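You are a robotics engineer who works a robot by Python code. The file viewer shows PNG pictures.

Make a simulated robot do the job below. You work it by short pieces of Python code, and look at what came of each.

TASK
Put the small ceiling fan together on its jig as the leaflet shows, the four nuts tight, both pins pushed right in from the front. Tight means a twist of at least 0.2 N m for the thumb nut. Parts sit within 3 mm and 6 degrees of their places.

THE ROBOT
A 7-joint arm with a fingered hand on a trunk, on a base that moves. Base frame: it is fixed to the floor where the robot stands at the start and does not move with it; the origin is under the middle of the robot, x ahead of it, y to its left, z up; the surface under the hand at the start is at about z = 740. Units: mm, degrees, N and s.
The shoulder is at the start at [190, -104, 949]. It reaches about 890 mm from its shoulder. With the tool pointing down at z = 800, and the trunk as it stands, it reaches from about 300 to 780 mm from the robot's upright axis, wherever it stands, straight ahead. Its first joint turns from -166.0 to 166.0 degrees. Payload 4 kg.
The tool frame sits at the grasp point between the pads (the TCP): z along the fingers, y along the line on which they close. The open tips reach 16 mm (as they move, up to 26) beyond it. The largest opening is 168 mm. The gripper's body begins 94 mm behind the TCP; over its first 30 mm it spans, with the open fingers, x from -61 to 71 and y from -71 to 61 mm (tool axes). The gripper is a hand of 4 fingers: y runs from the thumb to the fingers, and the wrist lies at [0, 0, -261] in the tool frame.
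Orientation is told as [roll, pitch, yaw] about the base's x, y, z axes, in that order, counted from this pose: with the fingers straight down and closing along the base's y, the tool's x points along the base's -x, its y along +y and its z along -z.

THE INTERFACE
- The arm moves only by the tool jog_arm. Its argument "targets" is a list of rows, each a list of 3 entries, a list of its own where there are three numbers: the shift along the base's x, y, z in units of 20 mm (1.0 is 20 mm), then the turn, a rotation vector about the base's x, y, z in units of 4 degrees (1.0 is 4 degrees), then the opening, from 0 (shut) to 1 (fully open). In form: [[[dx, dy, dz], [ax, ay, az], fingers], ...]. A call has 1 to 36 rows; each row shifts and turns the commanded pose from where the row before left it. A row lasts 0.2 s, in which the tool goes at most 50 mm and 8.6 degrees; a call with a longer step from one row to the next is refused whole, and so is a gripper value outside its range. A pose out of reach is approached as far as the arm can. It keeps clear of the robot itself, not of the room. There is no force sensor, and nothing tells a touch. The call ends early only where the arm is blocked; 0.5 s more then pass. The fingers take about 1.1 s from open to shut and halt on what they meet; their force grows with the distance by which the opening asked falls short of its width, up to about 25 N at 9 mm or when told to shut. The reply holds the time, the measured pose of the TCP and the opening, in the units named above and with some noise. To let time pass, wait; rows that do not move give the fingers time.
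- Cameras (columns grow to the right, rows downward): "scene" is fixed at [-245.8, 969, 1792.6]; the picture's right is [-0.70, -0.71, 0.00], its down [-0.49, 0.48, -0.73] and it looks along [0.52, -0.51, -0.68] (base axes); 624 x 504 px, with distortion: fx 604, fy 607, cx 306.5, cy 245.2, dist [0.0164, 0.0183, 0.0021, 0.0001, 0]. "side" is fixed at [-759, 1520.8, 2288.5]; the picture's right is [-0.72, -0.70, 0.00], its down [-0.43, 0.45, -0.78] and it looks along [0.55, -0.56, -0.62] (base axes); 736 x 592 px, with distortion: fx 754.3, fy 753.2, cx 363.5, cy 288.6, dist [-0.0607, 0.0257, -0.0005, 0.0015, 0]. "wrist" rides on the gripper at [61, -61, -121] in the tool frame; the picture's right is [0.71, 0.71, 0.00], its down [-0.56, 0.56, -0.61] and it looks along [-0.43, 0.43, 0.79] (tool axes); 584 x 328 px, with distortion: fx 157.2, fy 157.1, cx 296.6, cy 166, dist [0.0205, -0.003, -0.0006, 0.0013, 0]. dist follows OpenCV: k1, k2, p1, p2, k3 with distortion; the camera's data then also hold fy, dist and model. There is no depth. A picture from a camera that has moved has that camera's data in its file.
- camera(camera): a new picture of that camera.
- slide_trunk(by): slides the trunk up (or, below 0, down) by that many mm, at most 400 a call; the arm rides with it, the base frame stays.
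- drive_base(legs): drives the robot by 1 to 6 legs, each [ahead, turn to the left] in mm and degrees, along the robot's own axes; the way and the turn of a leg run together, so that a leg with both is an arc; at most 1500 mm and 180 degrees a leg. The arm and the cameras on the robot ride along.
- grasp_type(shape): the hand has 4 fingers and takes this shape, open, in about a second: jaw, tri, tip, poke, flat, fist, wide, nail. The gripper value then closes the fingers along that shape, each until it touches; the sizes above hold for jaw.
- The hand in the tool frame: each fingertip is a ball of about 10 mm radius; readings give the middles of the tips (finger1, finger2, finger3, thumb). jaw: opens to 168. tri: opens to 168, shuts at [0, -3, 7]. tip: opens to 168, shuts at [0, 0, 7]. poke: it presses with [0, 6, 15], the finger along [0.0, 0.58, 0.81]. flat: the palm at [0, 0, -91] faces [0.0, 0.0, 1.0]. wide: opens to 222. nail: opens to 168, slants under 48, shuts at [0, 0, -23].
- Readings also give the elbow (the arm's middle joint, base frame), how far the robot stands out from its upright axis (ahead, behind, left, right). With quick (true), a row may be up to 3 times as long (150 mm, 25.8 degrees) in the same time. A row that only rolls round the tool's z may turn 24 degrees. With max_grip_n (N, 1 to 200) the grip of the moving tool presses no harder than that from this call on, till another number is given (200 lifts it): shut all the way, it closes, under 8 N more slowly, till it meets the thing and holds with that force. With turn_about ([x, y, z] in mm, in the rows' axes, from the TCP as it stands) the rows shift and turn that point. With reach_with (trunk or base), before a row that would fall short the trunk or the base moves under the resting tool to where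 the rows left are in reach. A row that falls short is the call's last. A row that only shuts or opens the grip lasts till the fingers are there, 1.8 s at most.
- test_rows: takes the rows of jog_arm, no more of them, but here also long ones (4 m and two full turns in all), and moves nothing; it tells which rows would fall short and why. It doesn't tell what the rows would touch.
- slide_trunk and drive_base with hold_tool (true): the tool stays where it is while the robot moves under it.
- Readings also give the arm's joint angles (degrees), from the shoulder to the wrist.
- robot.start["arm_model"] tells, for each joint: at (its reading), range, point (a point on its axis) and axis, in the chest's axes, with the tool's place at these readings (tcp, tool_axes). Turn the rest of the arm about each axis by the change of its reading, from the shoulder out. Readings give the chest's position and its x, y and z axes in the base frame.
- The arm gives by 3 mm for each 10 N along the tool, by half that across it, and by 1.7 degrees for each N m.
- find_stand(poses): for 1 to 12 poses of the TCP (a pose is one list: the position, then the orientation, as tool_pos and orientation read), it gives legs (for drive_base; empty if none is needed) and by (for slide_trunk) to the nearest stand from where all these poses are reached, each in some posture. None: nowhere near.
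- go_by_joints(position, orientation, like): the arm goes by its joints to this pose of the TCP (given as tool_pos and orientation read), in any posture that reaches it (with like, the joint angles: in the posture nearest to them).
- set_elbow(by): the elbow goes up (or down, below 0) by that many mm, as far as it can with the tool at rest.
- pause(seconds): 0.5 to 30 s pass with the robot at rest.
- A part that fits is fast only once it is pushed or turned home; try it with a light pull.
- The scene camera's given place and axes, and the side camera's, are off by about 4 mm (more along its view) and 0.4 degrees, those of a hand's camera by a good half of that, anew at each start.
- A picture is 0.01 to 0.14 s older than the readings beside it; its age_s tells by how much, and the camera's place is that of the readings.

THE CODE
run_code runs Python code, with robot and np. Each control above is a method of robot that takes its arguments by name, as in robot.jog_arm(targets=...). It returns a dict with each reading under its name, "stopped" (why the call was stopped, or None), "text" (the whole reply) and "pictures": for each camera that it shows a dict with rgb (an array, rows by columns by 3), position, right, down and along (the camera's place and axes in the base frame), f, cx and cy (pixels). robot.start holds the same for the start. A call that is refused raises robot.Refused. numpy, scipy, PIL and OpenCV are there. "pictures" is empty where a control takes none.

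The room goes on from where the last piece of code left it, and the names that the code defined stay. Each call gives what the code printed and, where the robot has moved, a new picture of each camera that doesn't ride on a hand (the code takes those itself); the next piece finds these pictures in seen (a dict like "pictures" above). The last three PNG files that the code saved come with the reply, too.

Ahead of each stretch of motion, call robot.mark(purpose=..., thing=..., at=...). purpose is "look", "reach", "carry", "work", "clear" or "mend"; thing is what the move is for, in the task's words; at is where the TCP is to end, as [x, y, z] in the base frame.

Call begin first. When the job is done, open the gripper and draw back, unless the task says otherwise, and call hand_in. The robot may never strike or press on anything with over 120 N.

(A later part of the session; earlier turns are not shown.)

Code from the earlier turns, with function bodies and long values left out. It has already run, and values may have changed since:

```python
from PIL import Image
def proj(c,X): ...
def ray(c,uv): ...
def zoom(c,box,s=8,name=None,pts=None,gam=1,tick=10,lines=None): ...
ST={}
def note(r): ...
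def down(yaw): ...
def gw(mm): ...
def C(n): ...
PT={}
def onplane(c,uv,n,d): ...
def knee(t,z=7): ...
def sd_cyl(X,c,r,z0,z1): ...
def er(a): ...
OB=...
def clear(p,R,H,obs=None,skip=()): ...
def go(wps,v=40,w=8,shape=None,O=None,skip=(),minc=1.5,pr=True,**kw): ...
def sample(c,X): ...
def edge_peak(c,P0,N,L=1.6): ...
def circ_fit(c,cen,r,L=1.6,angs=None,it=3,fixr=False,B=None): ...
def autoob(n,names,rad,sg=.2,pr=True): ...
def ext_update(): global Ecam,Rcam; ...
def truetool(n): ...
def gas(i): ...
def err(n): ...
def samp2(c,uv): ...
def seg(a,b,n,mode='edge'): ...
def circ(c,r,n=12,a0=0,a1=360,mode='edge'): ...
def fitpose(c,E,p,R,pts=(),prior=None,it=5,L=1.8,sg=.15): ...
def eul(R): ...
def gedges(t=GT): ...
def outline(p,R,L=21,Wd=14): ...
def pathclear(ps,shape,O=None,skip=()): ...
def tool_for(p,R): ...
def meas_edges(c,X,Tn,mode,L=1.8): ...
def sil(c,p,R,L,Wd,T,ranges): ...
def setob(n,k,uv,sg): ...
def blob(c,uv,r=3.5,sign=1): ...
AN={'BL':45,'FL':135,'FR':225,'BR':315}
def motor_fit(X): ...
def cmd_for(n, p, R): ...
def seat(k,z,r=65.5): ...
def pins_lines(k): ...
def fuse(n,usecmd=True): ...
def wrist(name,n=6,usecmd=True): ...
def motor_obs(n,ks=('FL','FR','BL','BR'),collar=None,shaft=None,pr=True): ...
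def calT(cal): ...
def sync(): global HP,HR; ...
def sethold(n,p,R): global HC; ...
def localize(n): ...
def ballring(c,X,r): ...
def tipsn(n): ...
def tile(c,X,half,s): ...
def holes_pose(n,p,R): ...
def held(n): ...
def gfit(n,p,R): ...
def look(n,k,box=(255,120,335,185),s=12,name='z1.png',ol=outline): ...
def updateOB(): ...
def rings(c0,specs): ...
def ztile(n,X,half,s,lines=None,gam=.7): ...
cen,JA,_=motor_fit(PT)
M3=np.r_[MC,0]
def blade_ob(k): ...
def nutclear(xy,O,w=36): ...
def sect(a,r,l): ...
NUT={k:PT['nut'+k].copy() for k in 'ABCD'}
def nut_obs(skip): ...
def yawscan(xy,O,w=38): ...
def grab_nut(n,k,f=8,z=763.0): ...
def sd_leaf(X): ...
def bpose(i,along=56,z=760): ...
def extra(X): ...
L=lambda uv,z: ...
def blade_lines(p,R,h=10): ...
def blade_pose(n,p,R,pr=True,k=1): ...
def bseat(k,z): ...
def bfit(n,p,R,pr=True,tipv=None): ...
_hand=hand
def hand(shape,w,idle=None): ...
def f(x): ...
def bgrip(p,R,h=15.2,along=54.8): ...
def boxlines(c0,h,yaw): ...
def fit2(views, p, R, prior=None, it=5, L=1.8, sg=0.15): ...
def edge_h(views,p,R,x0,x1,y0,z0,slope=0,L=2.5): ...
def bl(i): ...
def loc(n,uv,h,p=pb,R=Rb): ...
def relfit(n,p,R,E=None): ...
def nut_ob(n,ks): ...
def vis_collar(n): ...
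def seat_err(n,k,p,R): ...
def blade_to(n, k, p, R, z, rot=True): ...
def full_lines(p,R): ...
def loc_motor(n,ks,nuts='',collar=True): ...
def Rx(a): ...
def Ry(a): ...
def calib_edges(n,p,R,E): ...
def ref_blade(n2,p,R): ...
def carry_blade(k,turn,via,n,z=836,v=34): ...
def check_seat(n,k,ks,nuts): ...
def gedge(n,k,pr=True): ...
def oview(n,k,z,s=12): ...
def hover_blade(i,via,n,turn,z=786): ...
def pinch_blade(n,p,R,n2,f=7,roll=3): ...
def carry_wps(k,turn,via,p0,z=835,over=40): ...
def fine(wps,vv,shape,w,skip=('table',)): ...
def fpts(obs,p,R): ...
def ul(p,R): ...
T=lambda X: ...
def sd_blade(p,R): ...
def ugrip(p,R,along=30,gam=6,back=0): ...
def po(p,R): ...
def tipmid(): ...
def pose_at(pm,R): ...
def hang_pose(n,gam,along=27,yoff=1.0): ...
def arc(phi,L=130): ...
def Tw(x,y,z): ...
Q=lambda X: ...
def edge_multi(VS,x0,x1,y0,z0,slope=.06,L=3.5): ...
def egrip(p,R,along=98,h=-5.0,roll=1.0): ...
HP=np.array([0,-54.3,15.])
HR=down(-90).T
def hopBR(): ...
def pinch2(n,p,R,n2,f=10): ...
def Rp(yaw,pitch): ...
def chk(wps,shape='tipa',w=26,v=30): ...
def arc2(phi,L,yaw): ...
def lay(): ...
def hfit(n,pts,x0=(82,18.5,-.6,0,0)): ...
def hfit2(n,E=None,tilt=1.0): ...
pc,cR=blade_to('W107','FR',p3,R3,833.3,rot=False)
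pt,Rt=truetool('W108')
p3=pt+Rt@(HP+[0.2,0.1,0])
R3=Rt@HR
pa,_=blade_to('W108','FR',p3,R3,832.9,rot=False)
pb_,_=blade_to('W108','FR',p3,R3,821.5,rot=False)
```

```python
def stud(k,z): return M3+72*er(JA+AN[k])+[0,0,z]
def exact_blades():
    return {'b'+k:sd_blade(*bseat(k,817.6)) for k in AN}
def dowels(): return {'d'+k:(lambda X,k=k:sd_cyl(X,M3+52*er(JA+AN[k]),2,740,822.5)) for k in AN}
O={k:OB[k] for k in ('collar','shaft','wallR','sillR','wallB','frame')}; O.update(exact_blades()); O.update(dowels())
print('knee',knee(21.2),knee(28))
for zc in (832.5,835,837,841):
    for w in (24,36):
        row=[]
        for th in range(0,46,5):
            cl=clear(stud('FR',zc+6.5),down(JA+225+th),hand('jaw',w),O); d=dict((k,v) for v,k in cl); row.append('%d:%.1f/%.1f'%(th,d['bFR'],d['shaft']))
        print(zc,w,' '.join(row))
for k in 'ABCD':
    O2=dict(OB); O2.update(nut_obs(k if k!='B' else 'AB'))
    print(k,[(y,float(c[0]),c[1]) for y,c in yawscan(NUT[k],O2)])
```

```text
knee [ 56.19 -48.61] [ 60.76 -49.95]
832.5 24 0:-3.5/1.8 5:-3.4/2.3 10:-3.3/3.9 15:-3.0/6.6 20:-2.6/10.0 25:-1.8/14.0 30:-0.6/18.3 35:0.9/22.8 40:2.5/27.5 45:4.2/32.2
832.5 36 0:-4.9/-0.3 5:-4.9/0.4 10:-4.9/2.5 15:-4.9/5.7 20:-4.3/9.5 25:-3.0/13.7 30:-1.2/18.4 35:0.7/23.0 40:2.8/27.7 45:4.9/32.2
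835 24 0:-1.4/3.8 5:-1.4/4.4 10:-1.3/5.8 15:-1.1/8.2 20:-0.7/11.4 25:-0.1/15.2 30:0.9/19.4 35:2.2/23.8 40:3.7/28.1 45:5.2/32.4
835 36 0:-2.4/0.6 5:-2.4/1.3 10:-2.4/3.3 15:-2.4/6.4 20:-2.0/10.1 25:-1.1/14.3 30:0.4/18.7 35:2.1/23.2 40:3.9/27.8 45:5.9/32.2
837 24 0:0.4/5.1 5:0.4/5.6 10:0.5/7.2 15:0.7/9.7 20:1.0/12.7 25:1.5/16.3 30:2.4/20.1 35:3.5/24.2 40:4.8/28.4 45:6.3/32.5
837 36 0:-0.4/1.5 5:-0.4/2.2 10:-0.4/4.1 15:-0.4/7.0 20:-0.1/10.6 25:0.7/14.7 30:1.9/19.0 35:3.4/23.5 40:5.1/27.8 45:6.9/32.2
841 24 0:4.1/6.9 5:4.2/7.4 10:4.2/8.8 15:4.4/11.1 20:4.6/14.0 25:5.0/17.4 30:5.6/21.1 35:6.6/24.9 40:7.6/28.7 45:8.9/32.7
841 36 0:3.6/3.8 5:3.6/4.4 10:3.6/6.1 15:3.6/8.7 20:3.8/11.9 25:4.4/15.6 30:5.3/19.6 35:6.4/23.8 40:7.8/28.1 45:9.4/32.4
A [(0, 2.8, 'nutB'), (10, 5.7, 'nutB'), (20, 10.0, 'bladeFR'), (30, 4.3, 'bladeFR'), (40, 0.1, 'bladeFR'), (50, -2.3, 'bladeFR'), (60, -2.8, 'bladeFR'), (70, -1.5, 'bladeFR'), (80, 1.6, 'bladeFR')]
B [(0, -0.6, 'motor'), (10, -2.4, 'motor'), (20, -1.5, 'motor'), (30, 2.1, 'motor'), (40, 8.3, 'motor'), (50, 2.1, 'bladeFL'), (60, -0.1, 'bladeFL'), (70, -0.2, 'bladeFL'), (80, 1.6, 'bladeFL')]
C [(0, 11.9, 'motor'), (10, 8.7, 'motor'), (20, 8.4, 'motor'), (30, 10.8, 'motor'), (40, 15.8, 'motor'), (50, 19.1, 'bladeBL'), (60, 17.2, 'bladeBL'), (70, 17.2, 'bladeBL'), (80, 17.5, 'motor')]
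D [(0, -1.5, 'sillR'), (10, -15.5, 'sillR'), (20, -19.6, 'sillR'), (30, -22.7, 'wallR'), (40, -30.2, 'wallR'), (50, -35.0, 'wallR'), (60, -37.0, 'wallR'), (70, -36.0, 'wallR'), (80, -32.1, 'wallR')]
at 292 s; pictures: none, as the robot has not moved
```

```python
ST['held']=None; ST['obj']=None
for k in AN: OB['blade'+k]=sd_blade(*bseat(k,817.6))
robot.mark(purpose='clear',thing='blade',at=[590.,-220.,872.])
go([(ST['cp']+[0,0,16],None,gw(56)),(np.array([590.,-222,872]),30,gw(120))],v=[10,22],w=8.3,shape='tip',minc=-12)
robot.mark(purpose='reach',thing='thumb nut',at=[535.4,-211.5,766.])
note(robot.grasp_type(shape='jaw')); ST['g']=1.0
O2=dict(OB); O2.update(nut_obs('A'))
a=NUT['A']
wps=[(np.r_[a[:2]+[12,0],868],25,gw(38)),(np.r_[a[:2],850],74,None),(np.r_[a[:2],830],down(-70),None),(np.r_[a[:2],786],None,None)]
go(wps,v=[12,30,20,20],w=8.3,shape='jaw',O=O2); wrist('W110'); c=C('W110')
zoom(c,(170,40,430,240),4,lines=[np.array([NUT['A']+13*er(t) for t in range(0,361,15)])],gam=.7,name='a.png');
```

```text
clearance (np.float64(-6.6), 'bladeFR', 0)
t 293.6 pos [589.2, -222.7, 873.2] ori [-0.1, 0.1, -178.2] w 121.2 stop None
   q [59.4, -41.8, 7.9, 135.0, -0.3, 37.1, 71.0] tips [[123.8, -0.4, -13.6], [-0.2, 69.3, 6.9], [-124.7, -0.2, -13.0], [0.1, -69.3, 7.6]] trunk [-569.0, 21.0]
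   cmd [ 590. -222.  872.] [  -0.2     0.15 -178.48] meas-cmd [-0.8 -0.7  1.2]
clearance (np.float64(15.4), 'bladeFR', 48)
t 298.3 pos [534.7, -213.0, 786.6] ori [0.0, -0.3, -69.9] w 37.1 stop None
   q [78.3, -67.6, 24.5, 137.9, 0.2, 17.5, -30.8] tips [[27.5, 0.7, 6.8], [0.6, 27.3, 6.6], [-27.0, -0.1, 7.4], [0.2, -27.4, 6.9]] trunk [-569.0, 21.0]
   cmd [ 535.4  -211.46  786.  ] [  0.   0. -70.] meas-cmd [-0.7  -1.54  0.6 ]
at 298 s; pictures: scene, side, a.png
```

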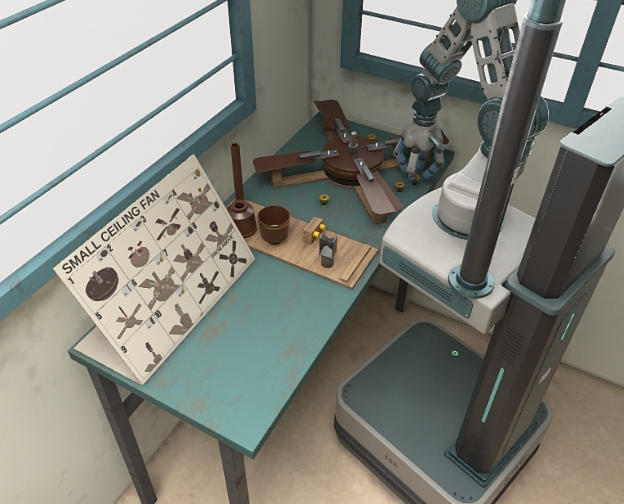

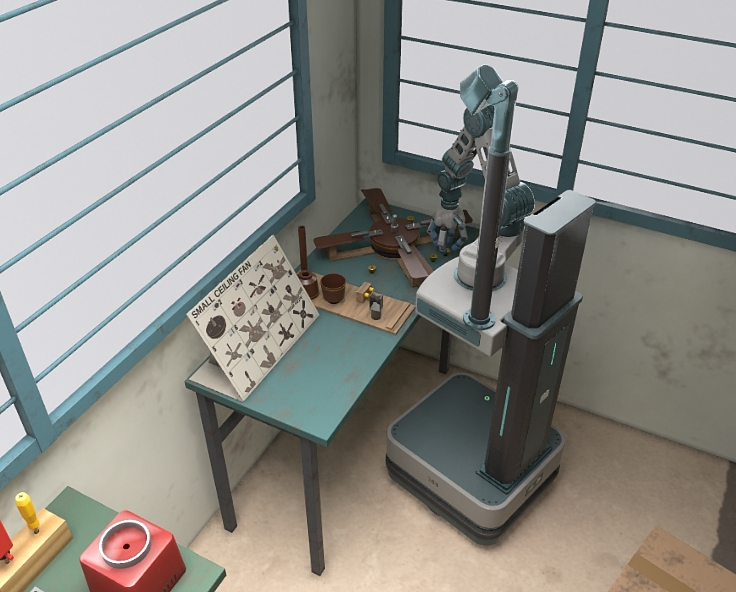

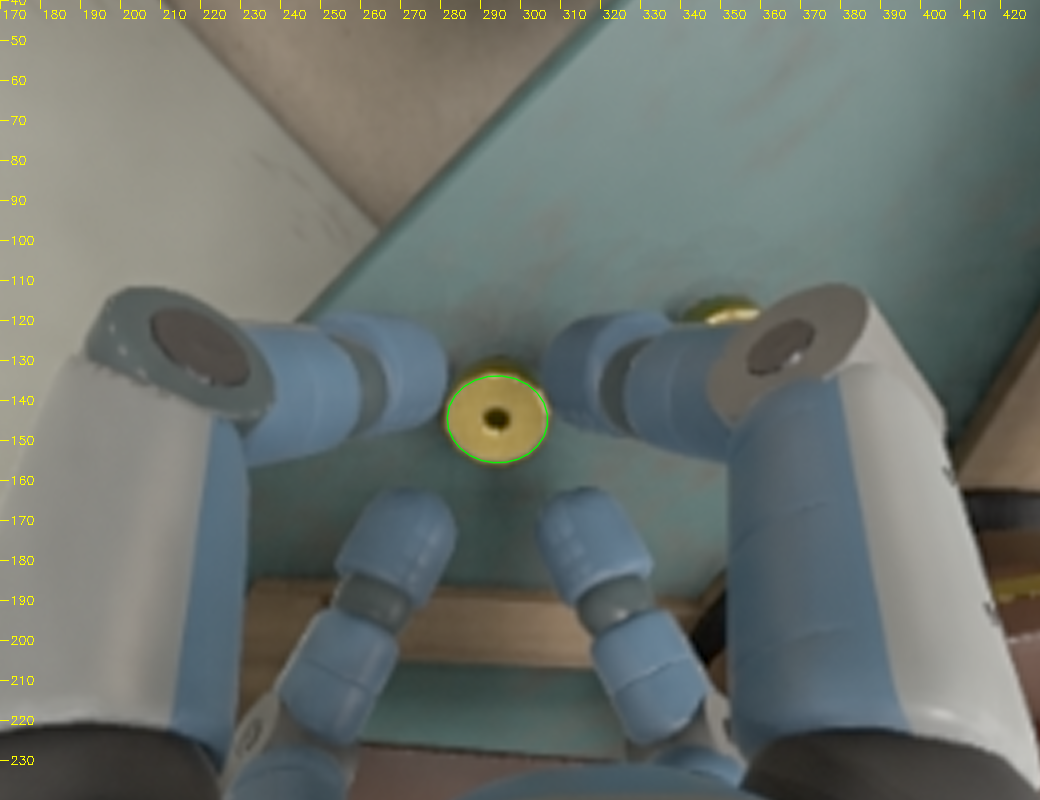

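```python
pc=grab_nut('W110','A',f=8,z=765.0); wrist('W111'); c=C('W111')
a=circ_fit(c,NUT['A'],13,L=2.5); pt,Rt=truetool('W111'); NH=Rt.T@(a[0]-pt); print('nut top in tool',NH,a[1:],err('W111'))
zoom(c,(240,110,350,200),8,lines=[np.array([a[0]+13*er(t) for t in range(0,361,15)])],gam=.7,name='a.png');
```

```text
t 300.4 pos [535.6, -212.5, 765.6] ori [0.0, -0.3, -70.0] w 22.2 stop None
   q [79.7, -69.4, 29.7, 136.1, 0.3, 14.1, -30.4] tips [[21.6, 0.9, 6.1], [-0.3, 21.0, 6.4], [-19.3, -0.1, 5.9], [0.6, -18.5, 5.6]] trunk [-569.0, 21.0]
   cmd [ 535.02 -211.02  765.  ] [  0.   0. -70.] meas-cmd [ 0.58 -1.48  0.6 ]
nut top in tool [1.11 1.08 2.85] (np.float64(13.233048839428019), np.float64(0.6281600029911572)) [ 0.4  -0.7   0.46]
at 300 s; pictures: scene, side, a.png
```

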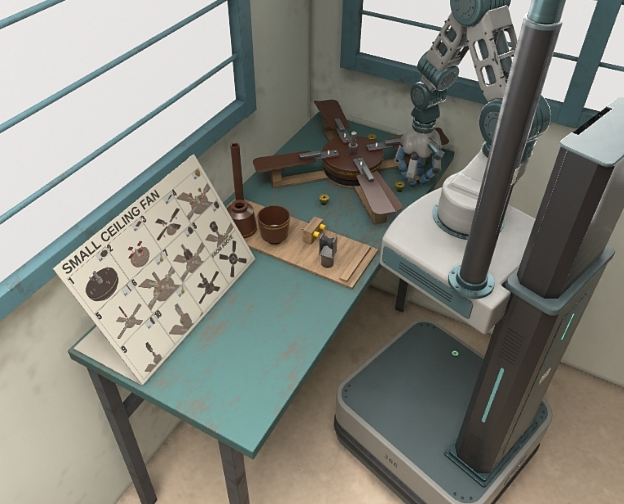

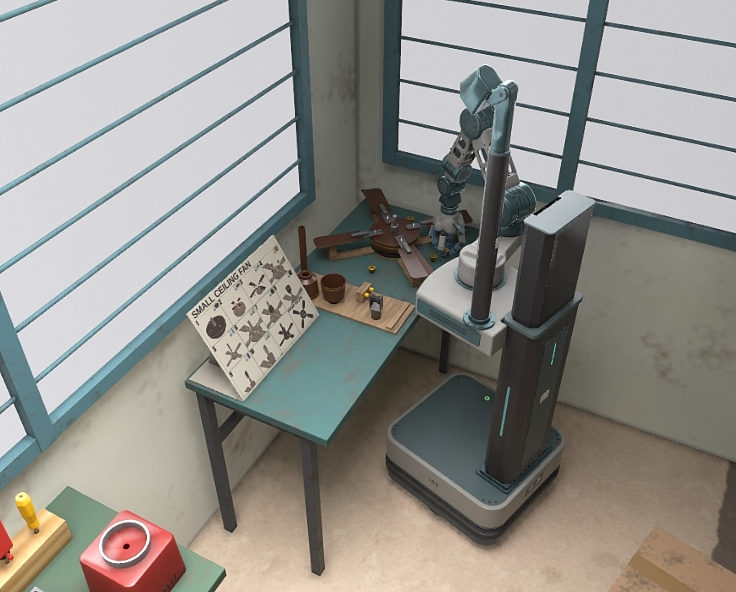

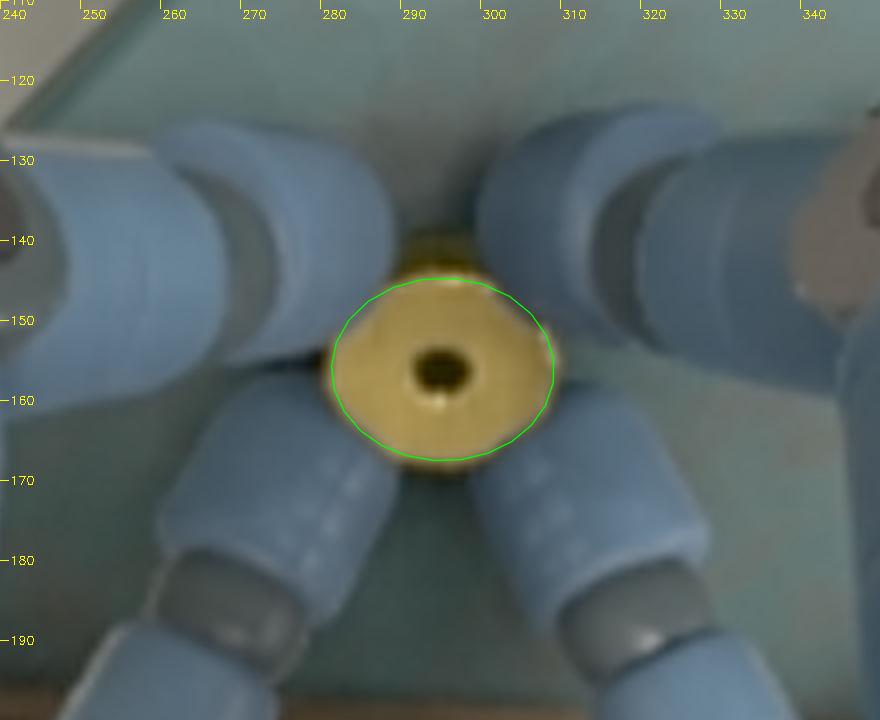

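```python
def nutobj(NH): return np.array([[NH[0],NH[1],NH[2]+5,13],[NH[0],NH[1],NH[2]+13,8]])
def hand(shape,w,idle=None):
    H=_hand(shape,w)
    if ST.get('tobj') is not None: H=np.vstack([H,ST['tobj']])
    return H
ST['tobj']=nutobj(NH); ST['held']=22
def over(k,yaw,zb):
    R=down(yaw); return stud(k,zb)-R@(NH+[0,0,20]),R
ph,Rh=over('FR',58,851)
robot.mark(purpose='carry',thing='thumb nut',at=[float(x) for x in ph-[0,0,22]])
O2=dict(OB); O2.update(nut_obs('A'))
wps=[(ST['cp']+[0,0,20],None,None),(ST['cp']+[0,2,80],None,None),(ST['cp']+[25,8,112],30,None),(ph+[-10,-2,6],85,None),(ph+[0,1,0],Rh,None)]
go(wps,v=[12,30,30,30,12],w=8.4,shape='jaw',O=O2,skip=('table',)); wrist('W112'); c=C('W112')
pt,Rt=truetool('W112')
ln=[np.array([pt+Rt@(NH+[13*np.cos(t),13*np.sin(t),0]) for t in np.radians(range(0,361,15))])]+pins_lines('FR')+full_lines(*bseat('FR',817.6))
zoom(c,(210,60,390,200),7,lines=ln,gam=.7,name='a.png');
```

```text
clearance (np.float64(13.3), 'bladeFR', 0)
t 305.0 pos [667.0, -184.1, 872.9] ori [0.0, -0.3, 58.1] w 21.4 stop None
   q [74.7, -70.7, 26.1, 107.0, -0.4, 46.8, -151.8] tips [[21.6, -0.1, 5.3], [-0.3, 21.0, 6.4], [-19.3, -0.1, 5.9], [0.6, -18.5, 5.6]] trunk [-569.0, 21.0]
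   cmd [ 666.37 -183.69  873.85] [ 0.  0. 58.] meas-cmd [ 0.63 -0.41 -0.95]
at 305 s; pictures: scene, side, a.png
```

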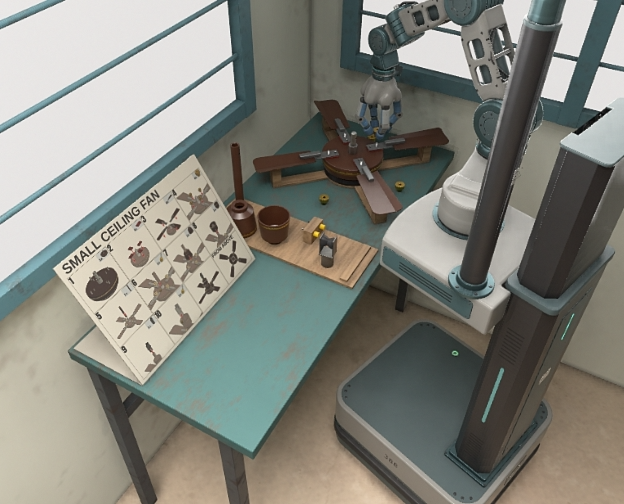

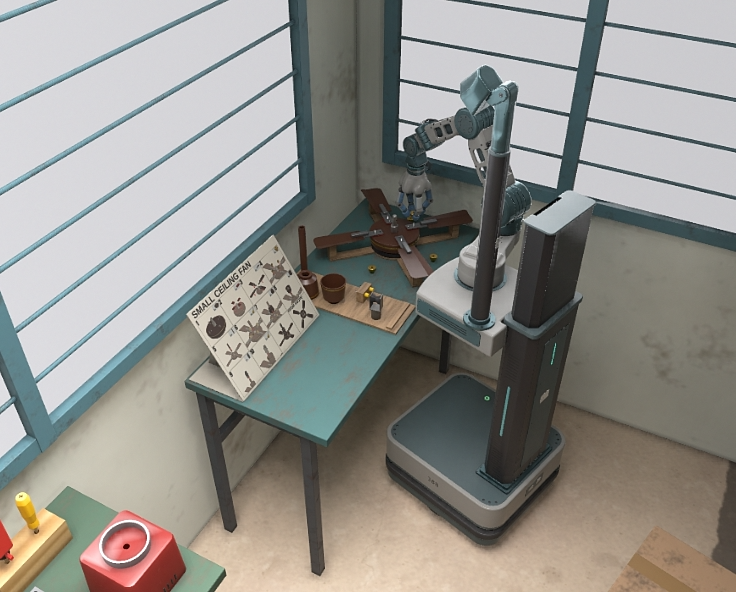

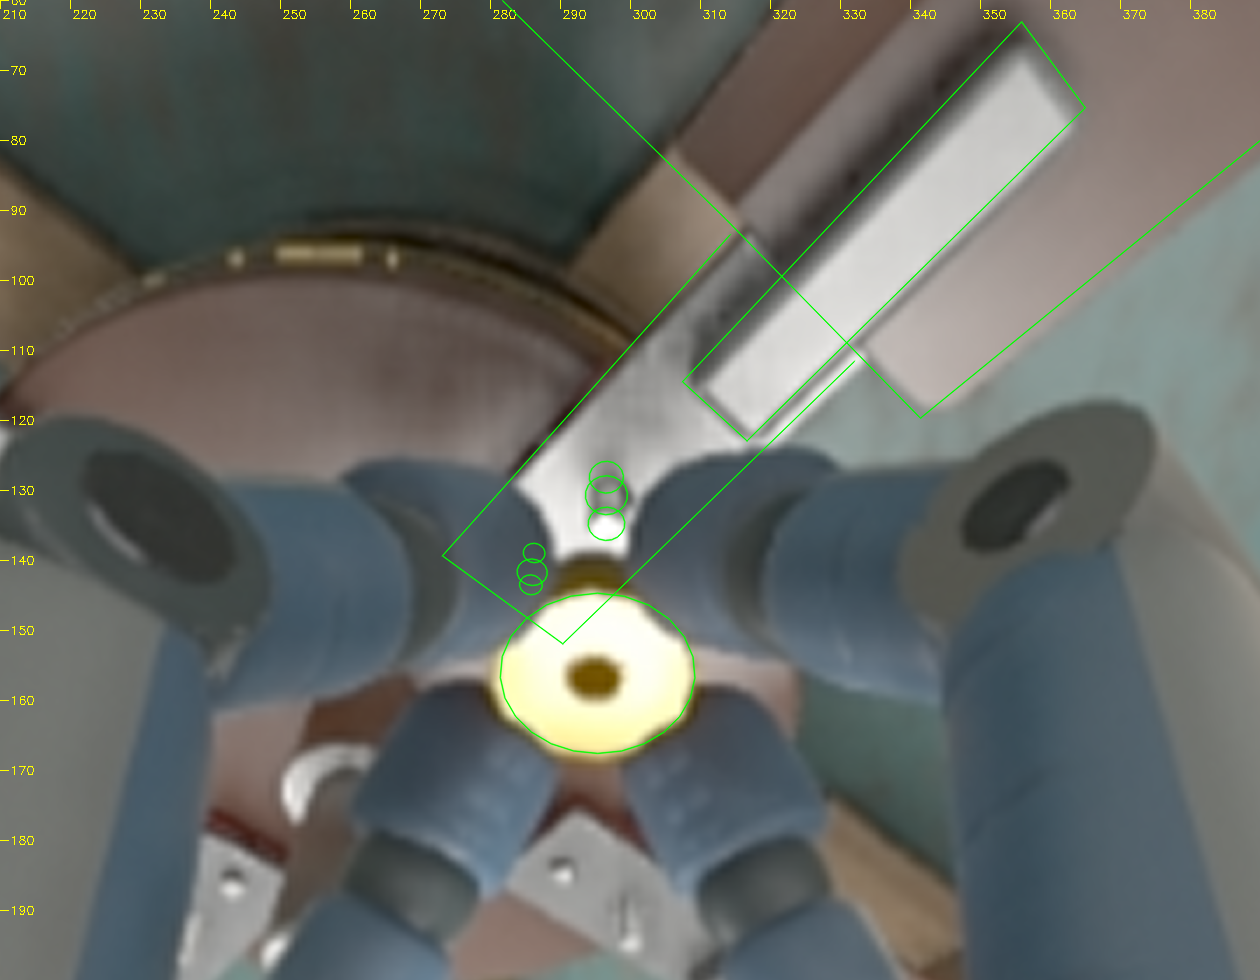

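```python
print({k:PT['stud%stop'%k]-stud(k,0) for k in AN},{k:PT['d'+k]-(M3+52*er(JA+AN[k])) for k in AN})
motor_obs('W112',ks=('FL','BL'))
c=C('W112'); uv=proj(c,PT['studFRtop']); b=blob(c,uv+[0,.3],2.8); print(uv,b)
h=blob(c,(295,156.8),5.5,-1); pt,Rt=truetool('W112'); X=onplane(c,h,pt+Rt@NH,Rt[:,2]) if 0 else None
Image.fromarray(np.hstack([zoom(c,(280,120,315,172),16,gam=2,pts=[PT['studFRtop']]),zoom(c,(230,165,310,205),10,gam=.8,pts=[PT['dFL'],PT['dBL'],PT['studFLtop']]).repeat(1,0)[:0].reshape(0,800,3) if 0 else np.vstack([zoom(c,(230,165,310,205),10,gam=.8,pts=[PT['dFL'],PT['dBL'],PT['studFLtop']]),np.zeros((432,800,3),np.uint8)])])).save('a.png')
```

```text
{'BL': array([ -0.01,  -0.  , 827.06]), 'FL': array([ -0.  ,   0.  , 827.43]), 'FR': array([  0.01,  -0.  , 827.22]), 'BR': array([  0.01,   0.01, 827.12])} {'BL': array([  0.01,   0.02, 820.58]), 'FL': array([  0.02,   0.01, 820.59]), 'FR': array([ -0.  ,  -0.05, 820.59]), 'BR': array([ -0.02,   0.02, 820.55])}
W112 [('FL', array([-0.1 ,  0.43])), ('BL', array([-0.02,  0.41]))]
[296.56 134.46] [296.73 136.13]
[294.81 156.88] (c, uv, n, d)
at 305 s; pictures: a.png
```

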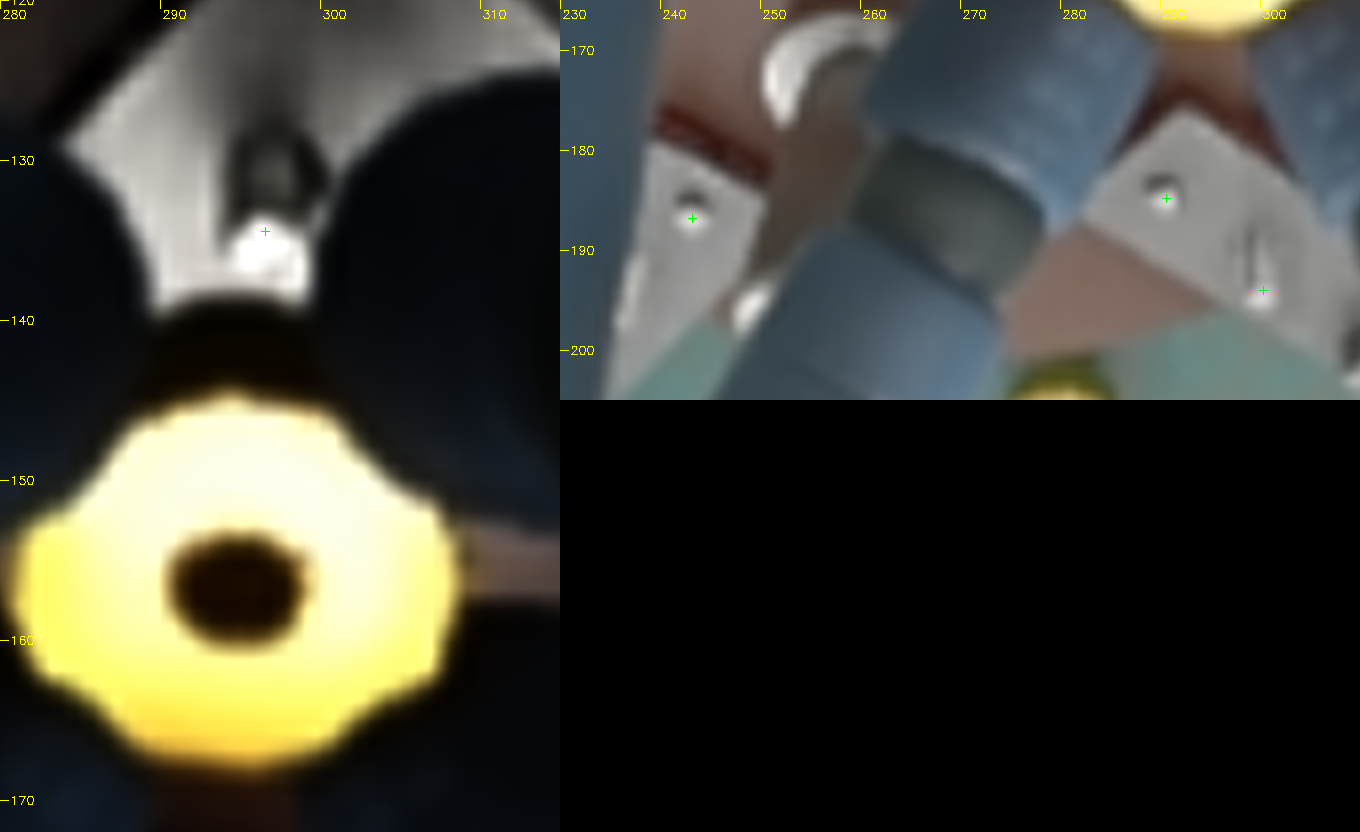

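```python
for k in AN: PT['s'+k]=stud(k,828.7)
setob('W112','sFR',np.array([296.6,135.5]),.3); localize('W112')
def nut_in_tool(n,z=None,uv=None):
    c=C(n); pt,Rt=truetool(n); z=NH[2] if z is None else z
    h=blob(c,proj(c,pt+Rt@np.r_[NH[:2],z]) if uv is None else uv,5.5,-1); o=c['position']; d=ray(c,h); d=d[1] if isinstance(d,tuple) else d
    s=((pt+Rt[:,2]*z-o)@Rt[:,2])/(d@Rt[:,2]); return Rt.T@(o+s*d-pt)
print(nut_in_tool('W111'),nut_in_tool('W112'))
c=C('W112'); pt,Rt=truetool('W112'); NH2=nut_in_tool('W112')
def nut_lines(p,R): return [np.array([p+R@[r*np.cos(t),r*np.sin(t),z] for t in np.radians(range(0,361,15))]) for r,z in((13,0),(3.3,0),(13,10),(8,20))]
print('nut bottom - stud',pt+Rt@(NH2+[0,0,20])-stud('FR',829))
zoom(c,(275,120,315,172),16,gam=1,lines=nut_lines(pt+Rt@NH2,Rt),name='a.png');
```

```text
W112 dp [ 0.05 -0.3  -0.3   0.02  0.   -0.  ] res [ 0.1 -0.1 -0.  -0.1 -0.1 -0. ] err [ 1.09 -0.47 -0.61]
[1.43 0.64 2.85] [0.67 0.86 2.85]
nut bottom - stud [ 1.56  0.87 21.38]
at 305 s; pictures: a.png
```

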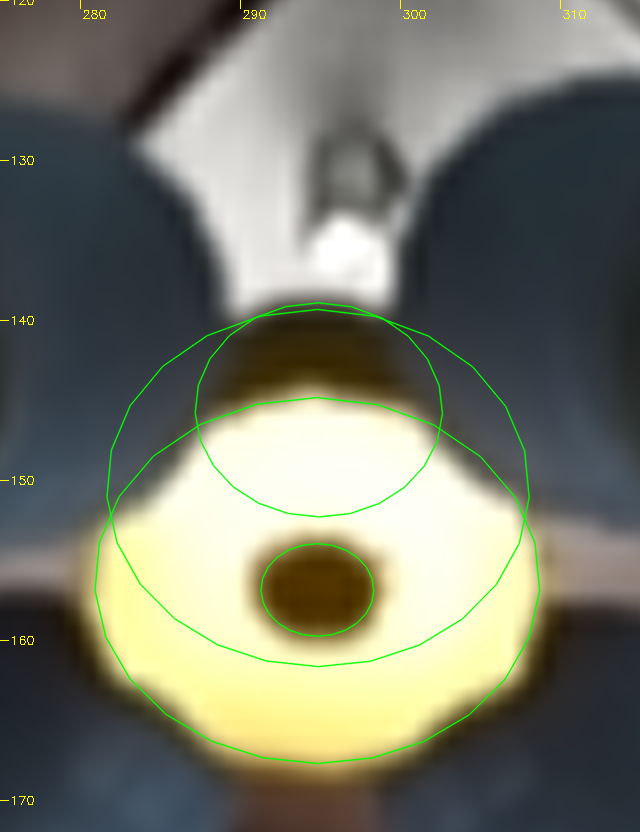

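```python
NH=NH2.copy()
def nut_off(n,k):
    pt,Rt=truetool(n); return pt+Rt@(NH+[0,0,20])-stud(k,829)
o=nut_off('W112','FR'); pc=ST['cp']-o+[0,0,2.0]
go([(pc+[0,0,8],None,None),(pc,None,None)],v=[8,5]); wrist('W113')
motor_obs('W113',ks=('FL','BL')); localize('W113'); print(nut_in_tool('W113'),nut_off('W113','FR'))
c=C('W113'); pt,Rt=truetool('W113')
zoom(c,(210,60,390,220),6,lines=nut_lines(pt+Rt@NH,Rt)+full_lines(*bseat('FR',817.6)),pts=[PT['dFL'],PT['dBL'],PT['sFL'],PT['sBL']],gam=.9,name='a.png');
```

```text
t 306.5 pos [666.2, -186.5, 853.2] ori [0.0, -0.3, 58.1] w 21.5 stop None
   q [74.8, -70.7, 28.3, 108.1, -0.4, 43.5, -151.8] tips [[21.6, -0.1, 5.3], [-0.3, 21.0, 6.4], [-19.3, -0.1, 5.9], [0.6, -18.5, 5.6]] trunk [-569.0, 21.0]
   cmd [ 664.81 -184.56  854.47] [ 0.  0. 58.] meas-cmd [ 1.39 -1.94 -1.27]
W113 [('FL', array([-0.43, -0.37])), ('BL', array([-0.62,  0.17]))]
W113 dp [-0.55  0.06 -0.04  0.   -0.02 -0.01] res [-0.   0.3  0.1 -0.2] err [ 0.35 -0.68 -0.04]
[0.72 0.77 2.85] [-0.74 -0.2   2.57]
at 307 s; pictures: scene, side, a.png
```

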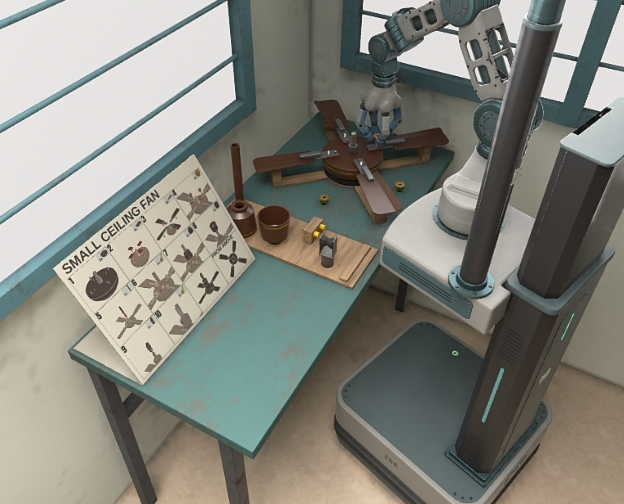

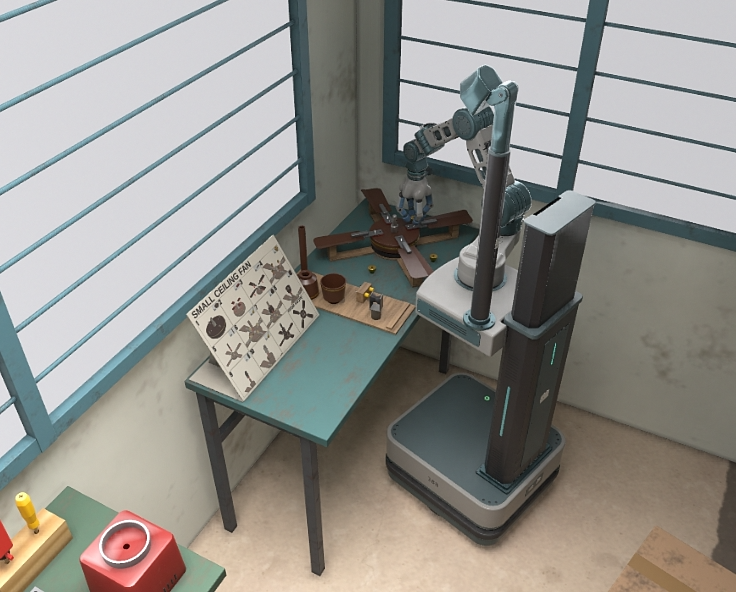

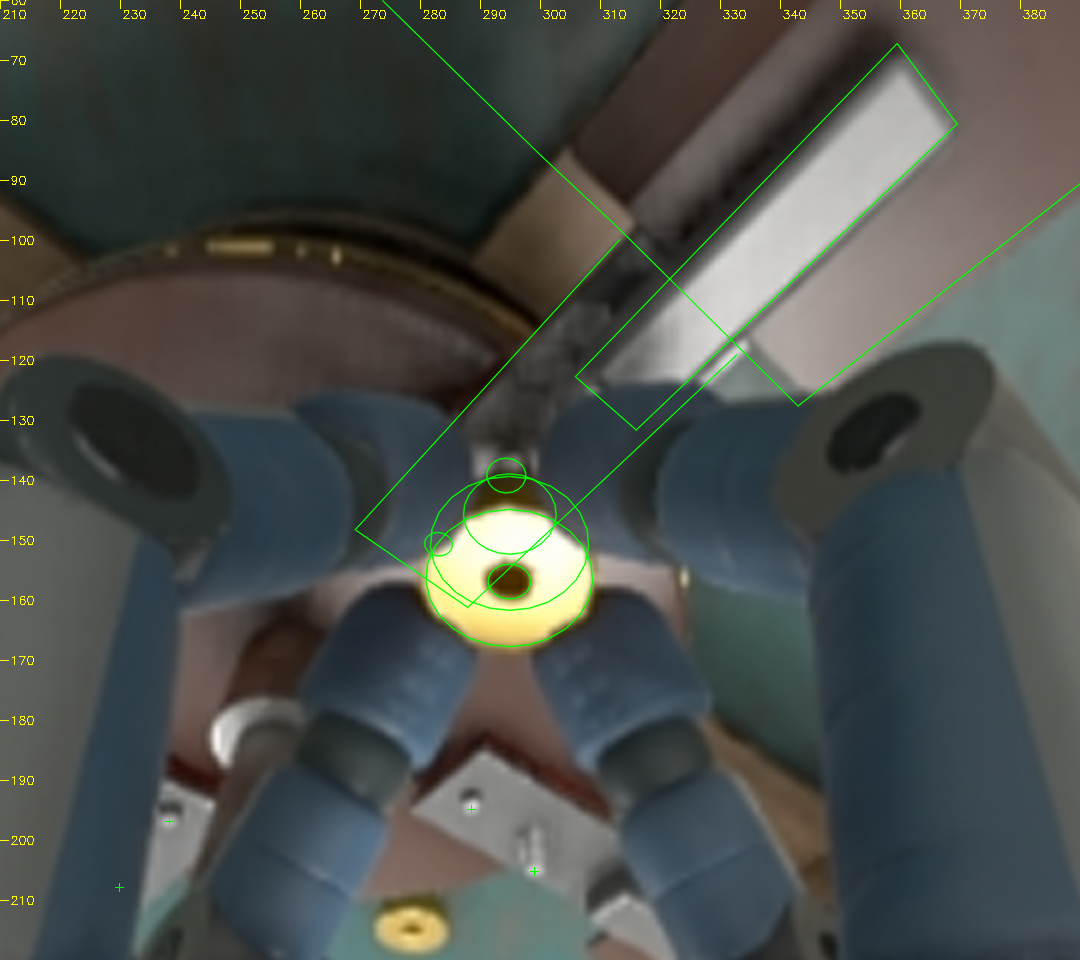

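```python
def rd(n=8):
    # averaged readings while the robot stands
    P=[];Oo=[]
    for _ in range(n):
        r=robot.camera(camera='wrist'); P.append(r['tool_pos']); Oo.append(r['orientation'])
    return np.mean(P,0),np.mean(Oo,0),np.std(P,0),r['time_s']
print(rd(4), ST['cp'])
pc=ST['cp']+[0.45,0.15,-5.5]
go([(ST['cp']+[.45,.15,-1.2],None,None),(pc,None,None)],v=[2,2.2]); wrist('W114'); print(rd(4),nut_in_tool('W114'))
c=C('W114'); pt,Rt=truetool('W114')
zoom(c,(240,100,350,210),8,lines=nut_lines(pt+Rt@NH,Rt),pts=[PT['dFL'],PT['dBL'],PT['sFL'],PT['sBL']],gam=.9,name='a.png');
```

```text
Traceback (most recent call last):
  File "code183", line 7, in <module>
    print(rd(4), ST['cp'])
          ~~^^^
  File "code183", line 5, in rd
    r=robot.camera(camera='wrist'); P.append(r['tool_pos']); Oo.append(r['orientation'])
                                             ~^^^^^^^^^^^^
KeyError: 'tool_pos'
at 307 s; pictures: none, as the robot has not moved
```

```python
r=robot.camera(camera='wrist'); print(r.keys(), r['text'][:300]); print({k:v for k,v in r['pictures']['wrist'].items() if k!='rgb'})
```

```text
dict_keys(['stopped', 'text', 'taken', 'pictures']) taken
{'position': array([ 685.7, -269.8,  976.4]), 'right': array([-0.97, -0.22, -0.  ]), 'down': array([-0.18,  0.77,  0.62]), 'along': array([-0.14,  0.6 , -0.79]), 'f': 157.2, 'cx': 296.6, 'cy': 166.0, 'fy': 157.1, 'dist': array([ 0.02, -0.  , -0.  ,  0.  ,  0.  ]), 'model': 'radial', 'age_s': 0.042}
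at 307 s; pictures: none, as the robot has not moved
```

```python
pc=ST['cp']+[0.45,0.15,-5.5]
go([(ST['cp']+[.45,.15,-1.2],None,None),(pc,None,None)],v=[2,2.2]); wrist('W114',usecmd=False); print(nut_in_tool('W114'),err('W114'))
motor_obs('W114',ks=('FL','BL')); localize('W114'); print(nut_off('W114','FR'))
c=C('W114'); pt,Rt=truetool('W114')
zoom(c,(240,100,350,210),8,lines=nut_lines(pt+Rt@NH,Rt),pts=[PT['dFL'],PT['dBL'],PT['sFL'],PT['sBL']],gam=.9,name='a.png');
```

```text
t 307.9 pos [665.6, -185.6, 849.4] ori [0.0, -0.3, 58.1] w 22.3 stop None
   q [74.8, -70.8, 28.9, 108.4, -0.4, 42.5, -151.7] tips [[21.6, -0.1, 5.3], [0.0, 21.6, 6.0], [-19.3, -0.1, 5.9], [0.6, -18.5, 5.6]] trunk [-569.0, 21.0]
   cmd [ 665.26 -184.41  848.97] [ 0.  0. 58.] meas-cmd [ 0.34 -1.19  0.43]
[0.73 0.69 2.85] [ 0.69 -0.59  0.23]
W114 [('FL', array([-0.71, -0.02])), ('BL', array([-0.73,  0.46]))]
W114 dp [-0.73 -0.16 -0.21  0.02 -0.02 -0.01] res [ 0.1  0.2  0.1 -0.3] err [-0.11 -0.79 -0.  ]
[-0.76 -0.14 -2.89]
at 308 s; pictures: scene, side, a.png
```

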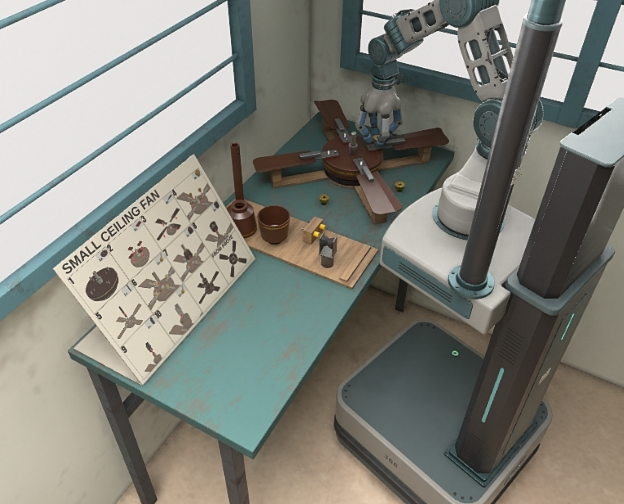

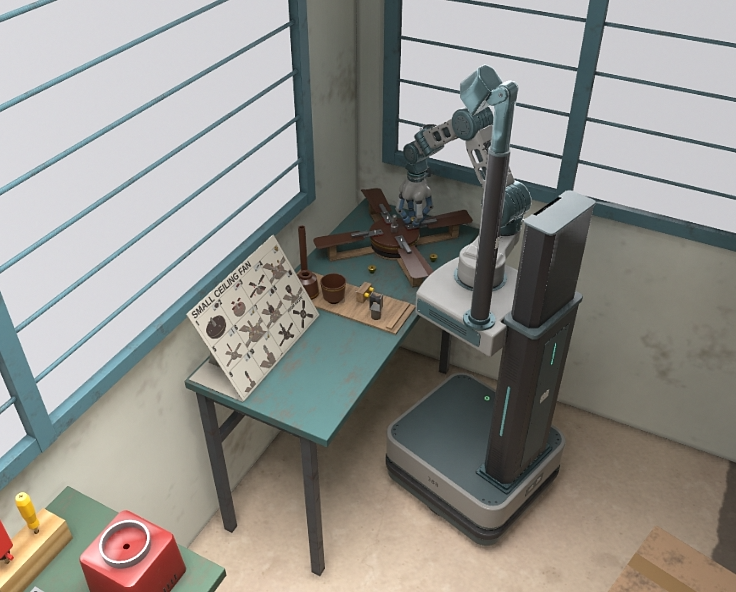

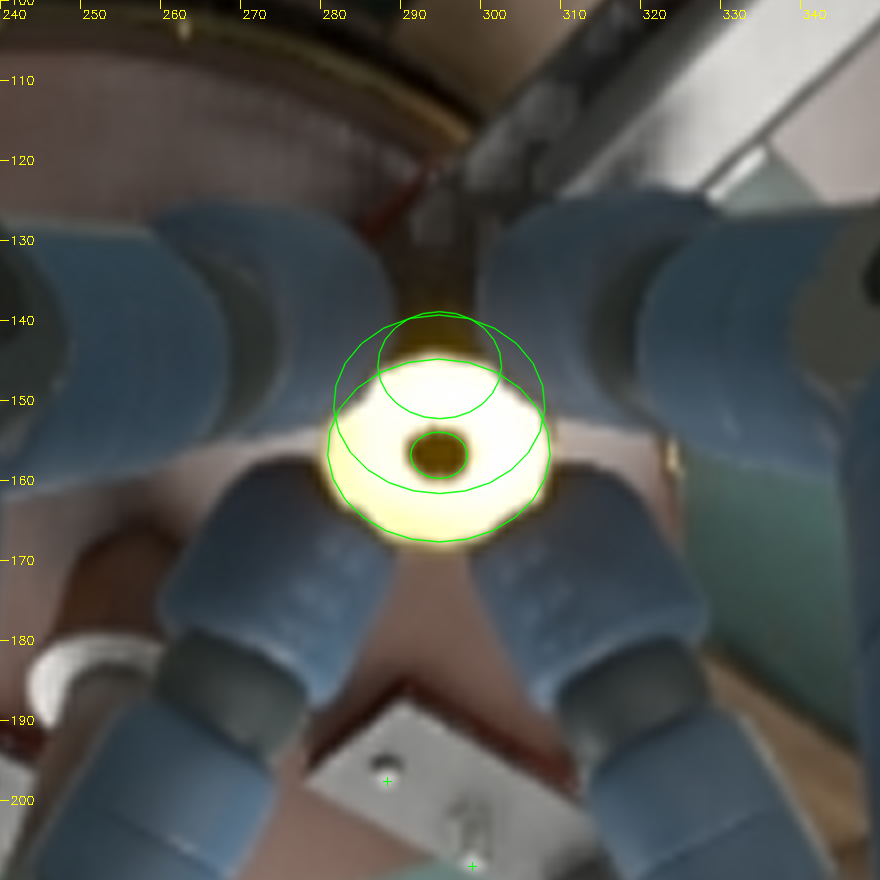

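```python
def look(n,k,ks,im=True):
    wrist(n,usecmd=False); e=err(n); nt=nut_in_tool(n)
    if ks: motor_obs(n,ks=ks); localize(n)
    c=C(n); pt,Rt=truetool(n); print('raw err',e,'nut in tool',nt,'nut bottom z %.1f'%(pt+Rt@(NH+[0,0,20]))[2],'off',nut_off(n,k)[:2])
    if im: zoom(c,(230,100,360,220),8,lines=nut_lines(pt+Rt@NH,Rt),pts=[PT['d'+j] for j in AN]+[PT['s'+j] for j in AN],gam=.9,name='a.png')
go([(ST['cp']+[0.2,0,-3.0],None,None)],v=2); look('W115','FR',('FL','BL'))
```

```text
t 308.8 pos [665.5, -184.8, 846.1] ori [0.0, -0.3, 58.1] w 22.4 stop None
   q [74.8, -70.7, 29.4, 108.5, -0.4, 42.1, -151.8] tips [[21.6, -0.1, 5.3], [0.0, 21.6, 6.0], [-19.3, -0.1, 5.9], [0.6, -18.5, 5.6]] trunk [-569.0, 21.0]
   cmd [ 665.46 -184.41  845.97] [ 0.  0. 58.] meas-cmd [ 0.04 -0.39  0.13]
W115 [('FL', array([-0.72,  0.26])), ('BL', array([-0.38,  0.4 ]))]
W115 dp [-0.44 -0.34 -0.21  0.02 -0.01 -0.01] res [ 0.3  0.  -0.1 -0.1] err [-0.04 -0.16 -0.46]
raw err [ 0.45  0.23 -0.22] nut in tool [0.67 0.68 2.85] nut bottom z 822.7 off [-0.48  0.46]
at 309 s; pictures: scene, side, a.png
```

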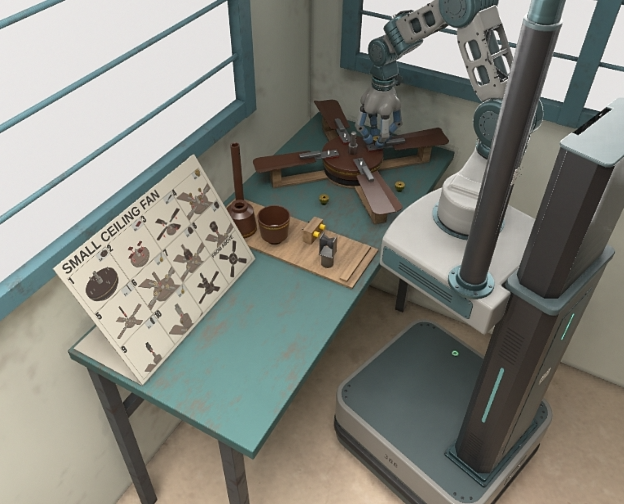

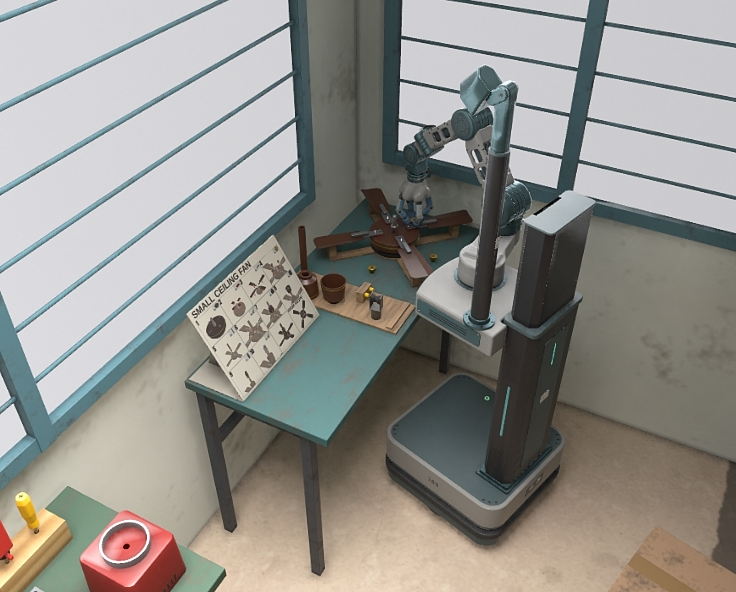

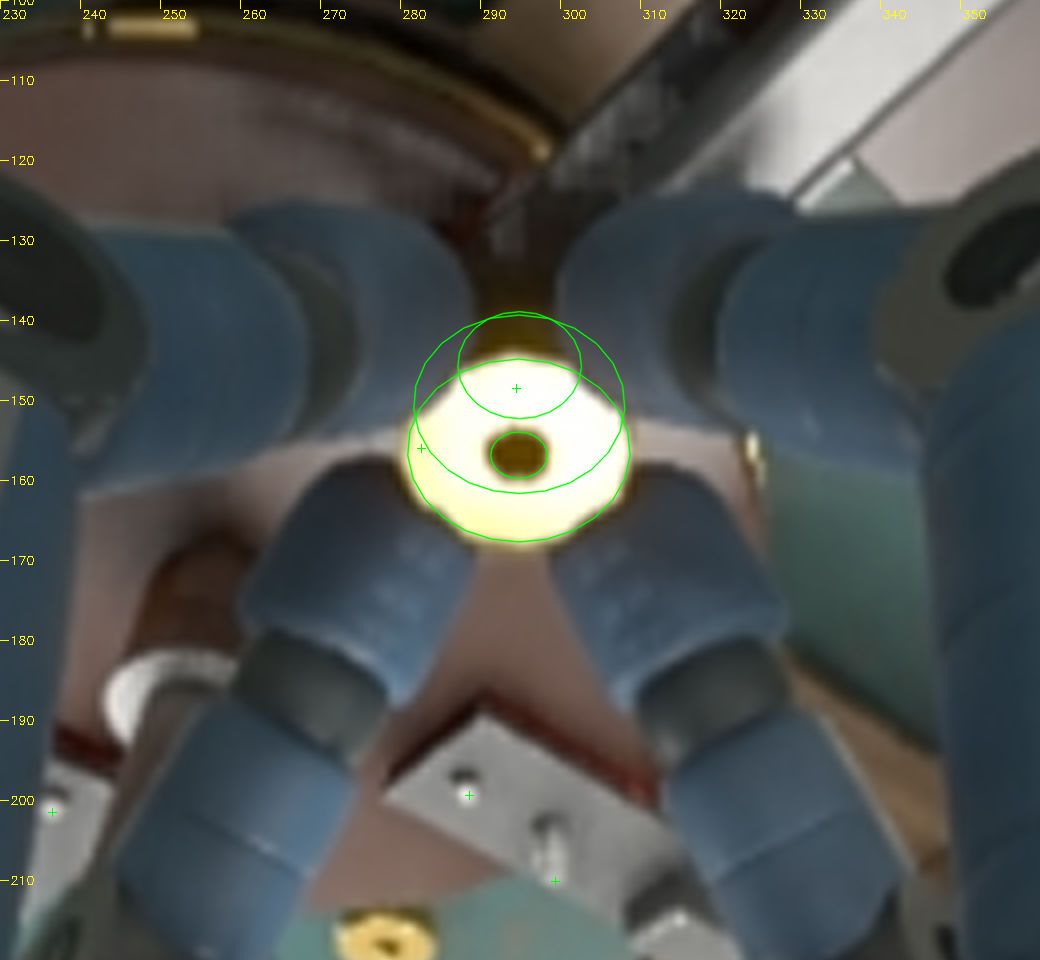

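```python
go([(ST['cp']+[0.1,0,-2.5],None,None)],v=2.5); look('W116','FR',('FL','BL'))
```

```text
t 309.8 pos [665.8, -185.1, 845.2] ori [0.0, -0.3, 58.1] w 22.0 stop None
   q [74.7, -70.6, 29.6, 108.4, -0.4, 41.9, -151.8] tips [[21.6, -0.1, 5.3], [0.0, 21.6, 6.0], [-19.3, -0.1, 5.9], [0.6, -18.5, 5.6]] trunk [-569.0, 21.0]
   cmd [ 665.56 -184.41  843.47] [ 0.  0. 58.] meas-cmd [ 0.24 -0.69  1.73]
W116 [('FL', array([-0.48,  0.26])), ('BL', array([-0.53,  0.49]))]
W116 dp [-0.43 -0.23 -0.34  0.02 -0.02 -0.01] res [ 0.1  0.   0.1 -0.2] err [ 0.21 -0.43  0.75]
raw err [ 0.7  -0.15  1.12] nut in tool [0.39 0.91 2.85] nut bottom z 821.4 off [-0.13  0.19]
at 310 s; pictures: scene, side, a.png
```

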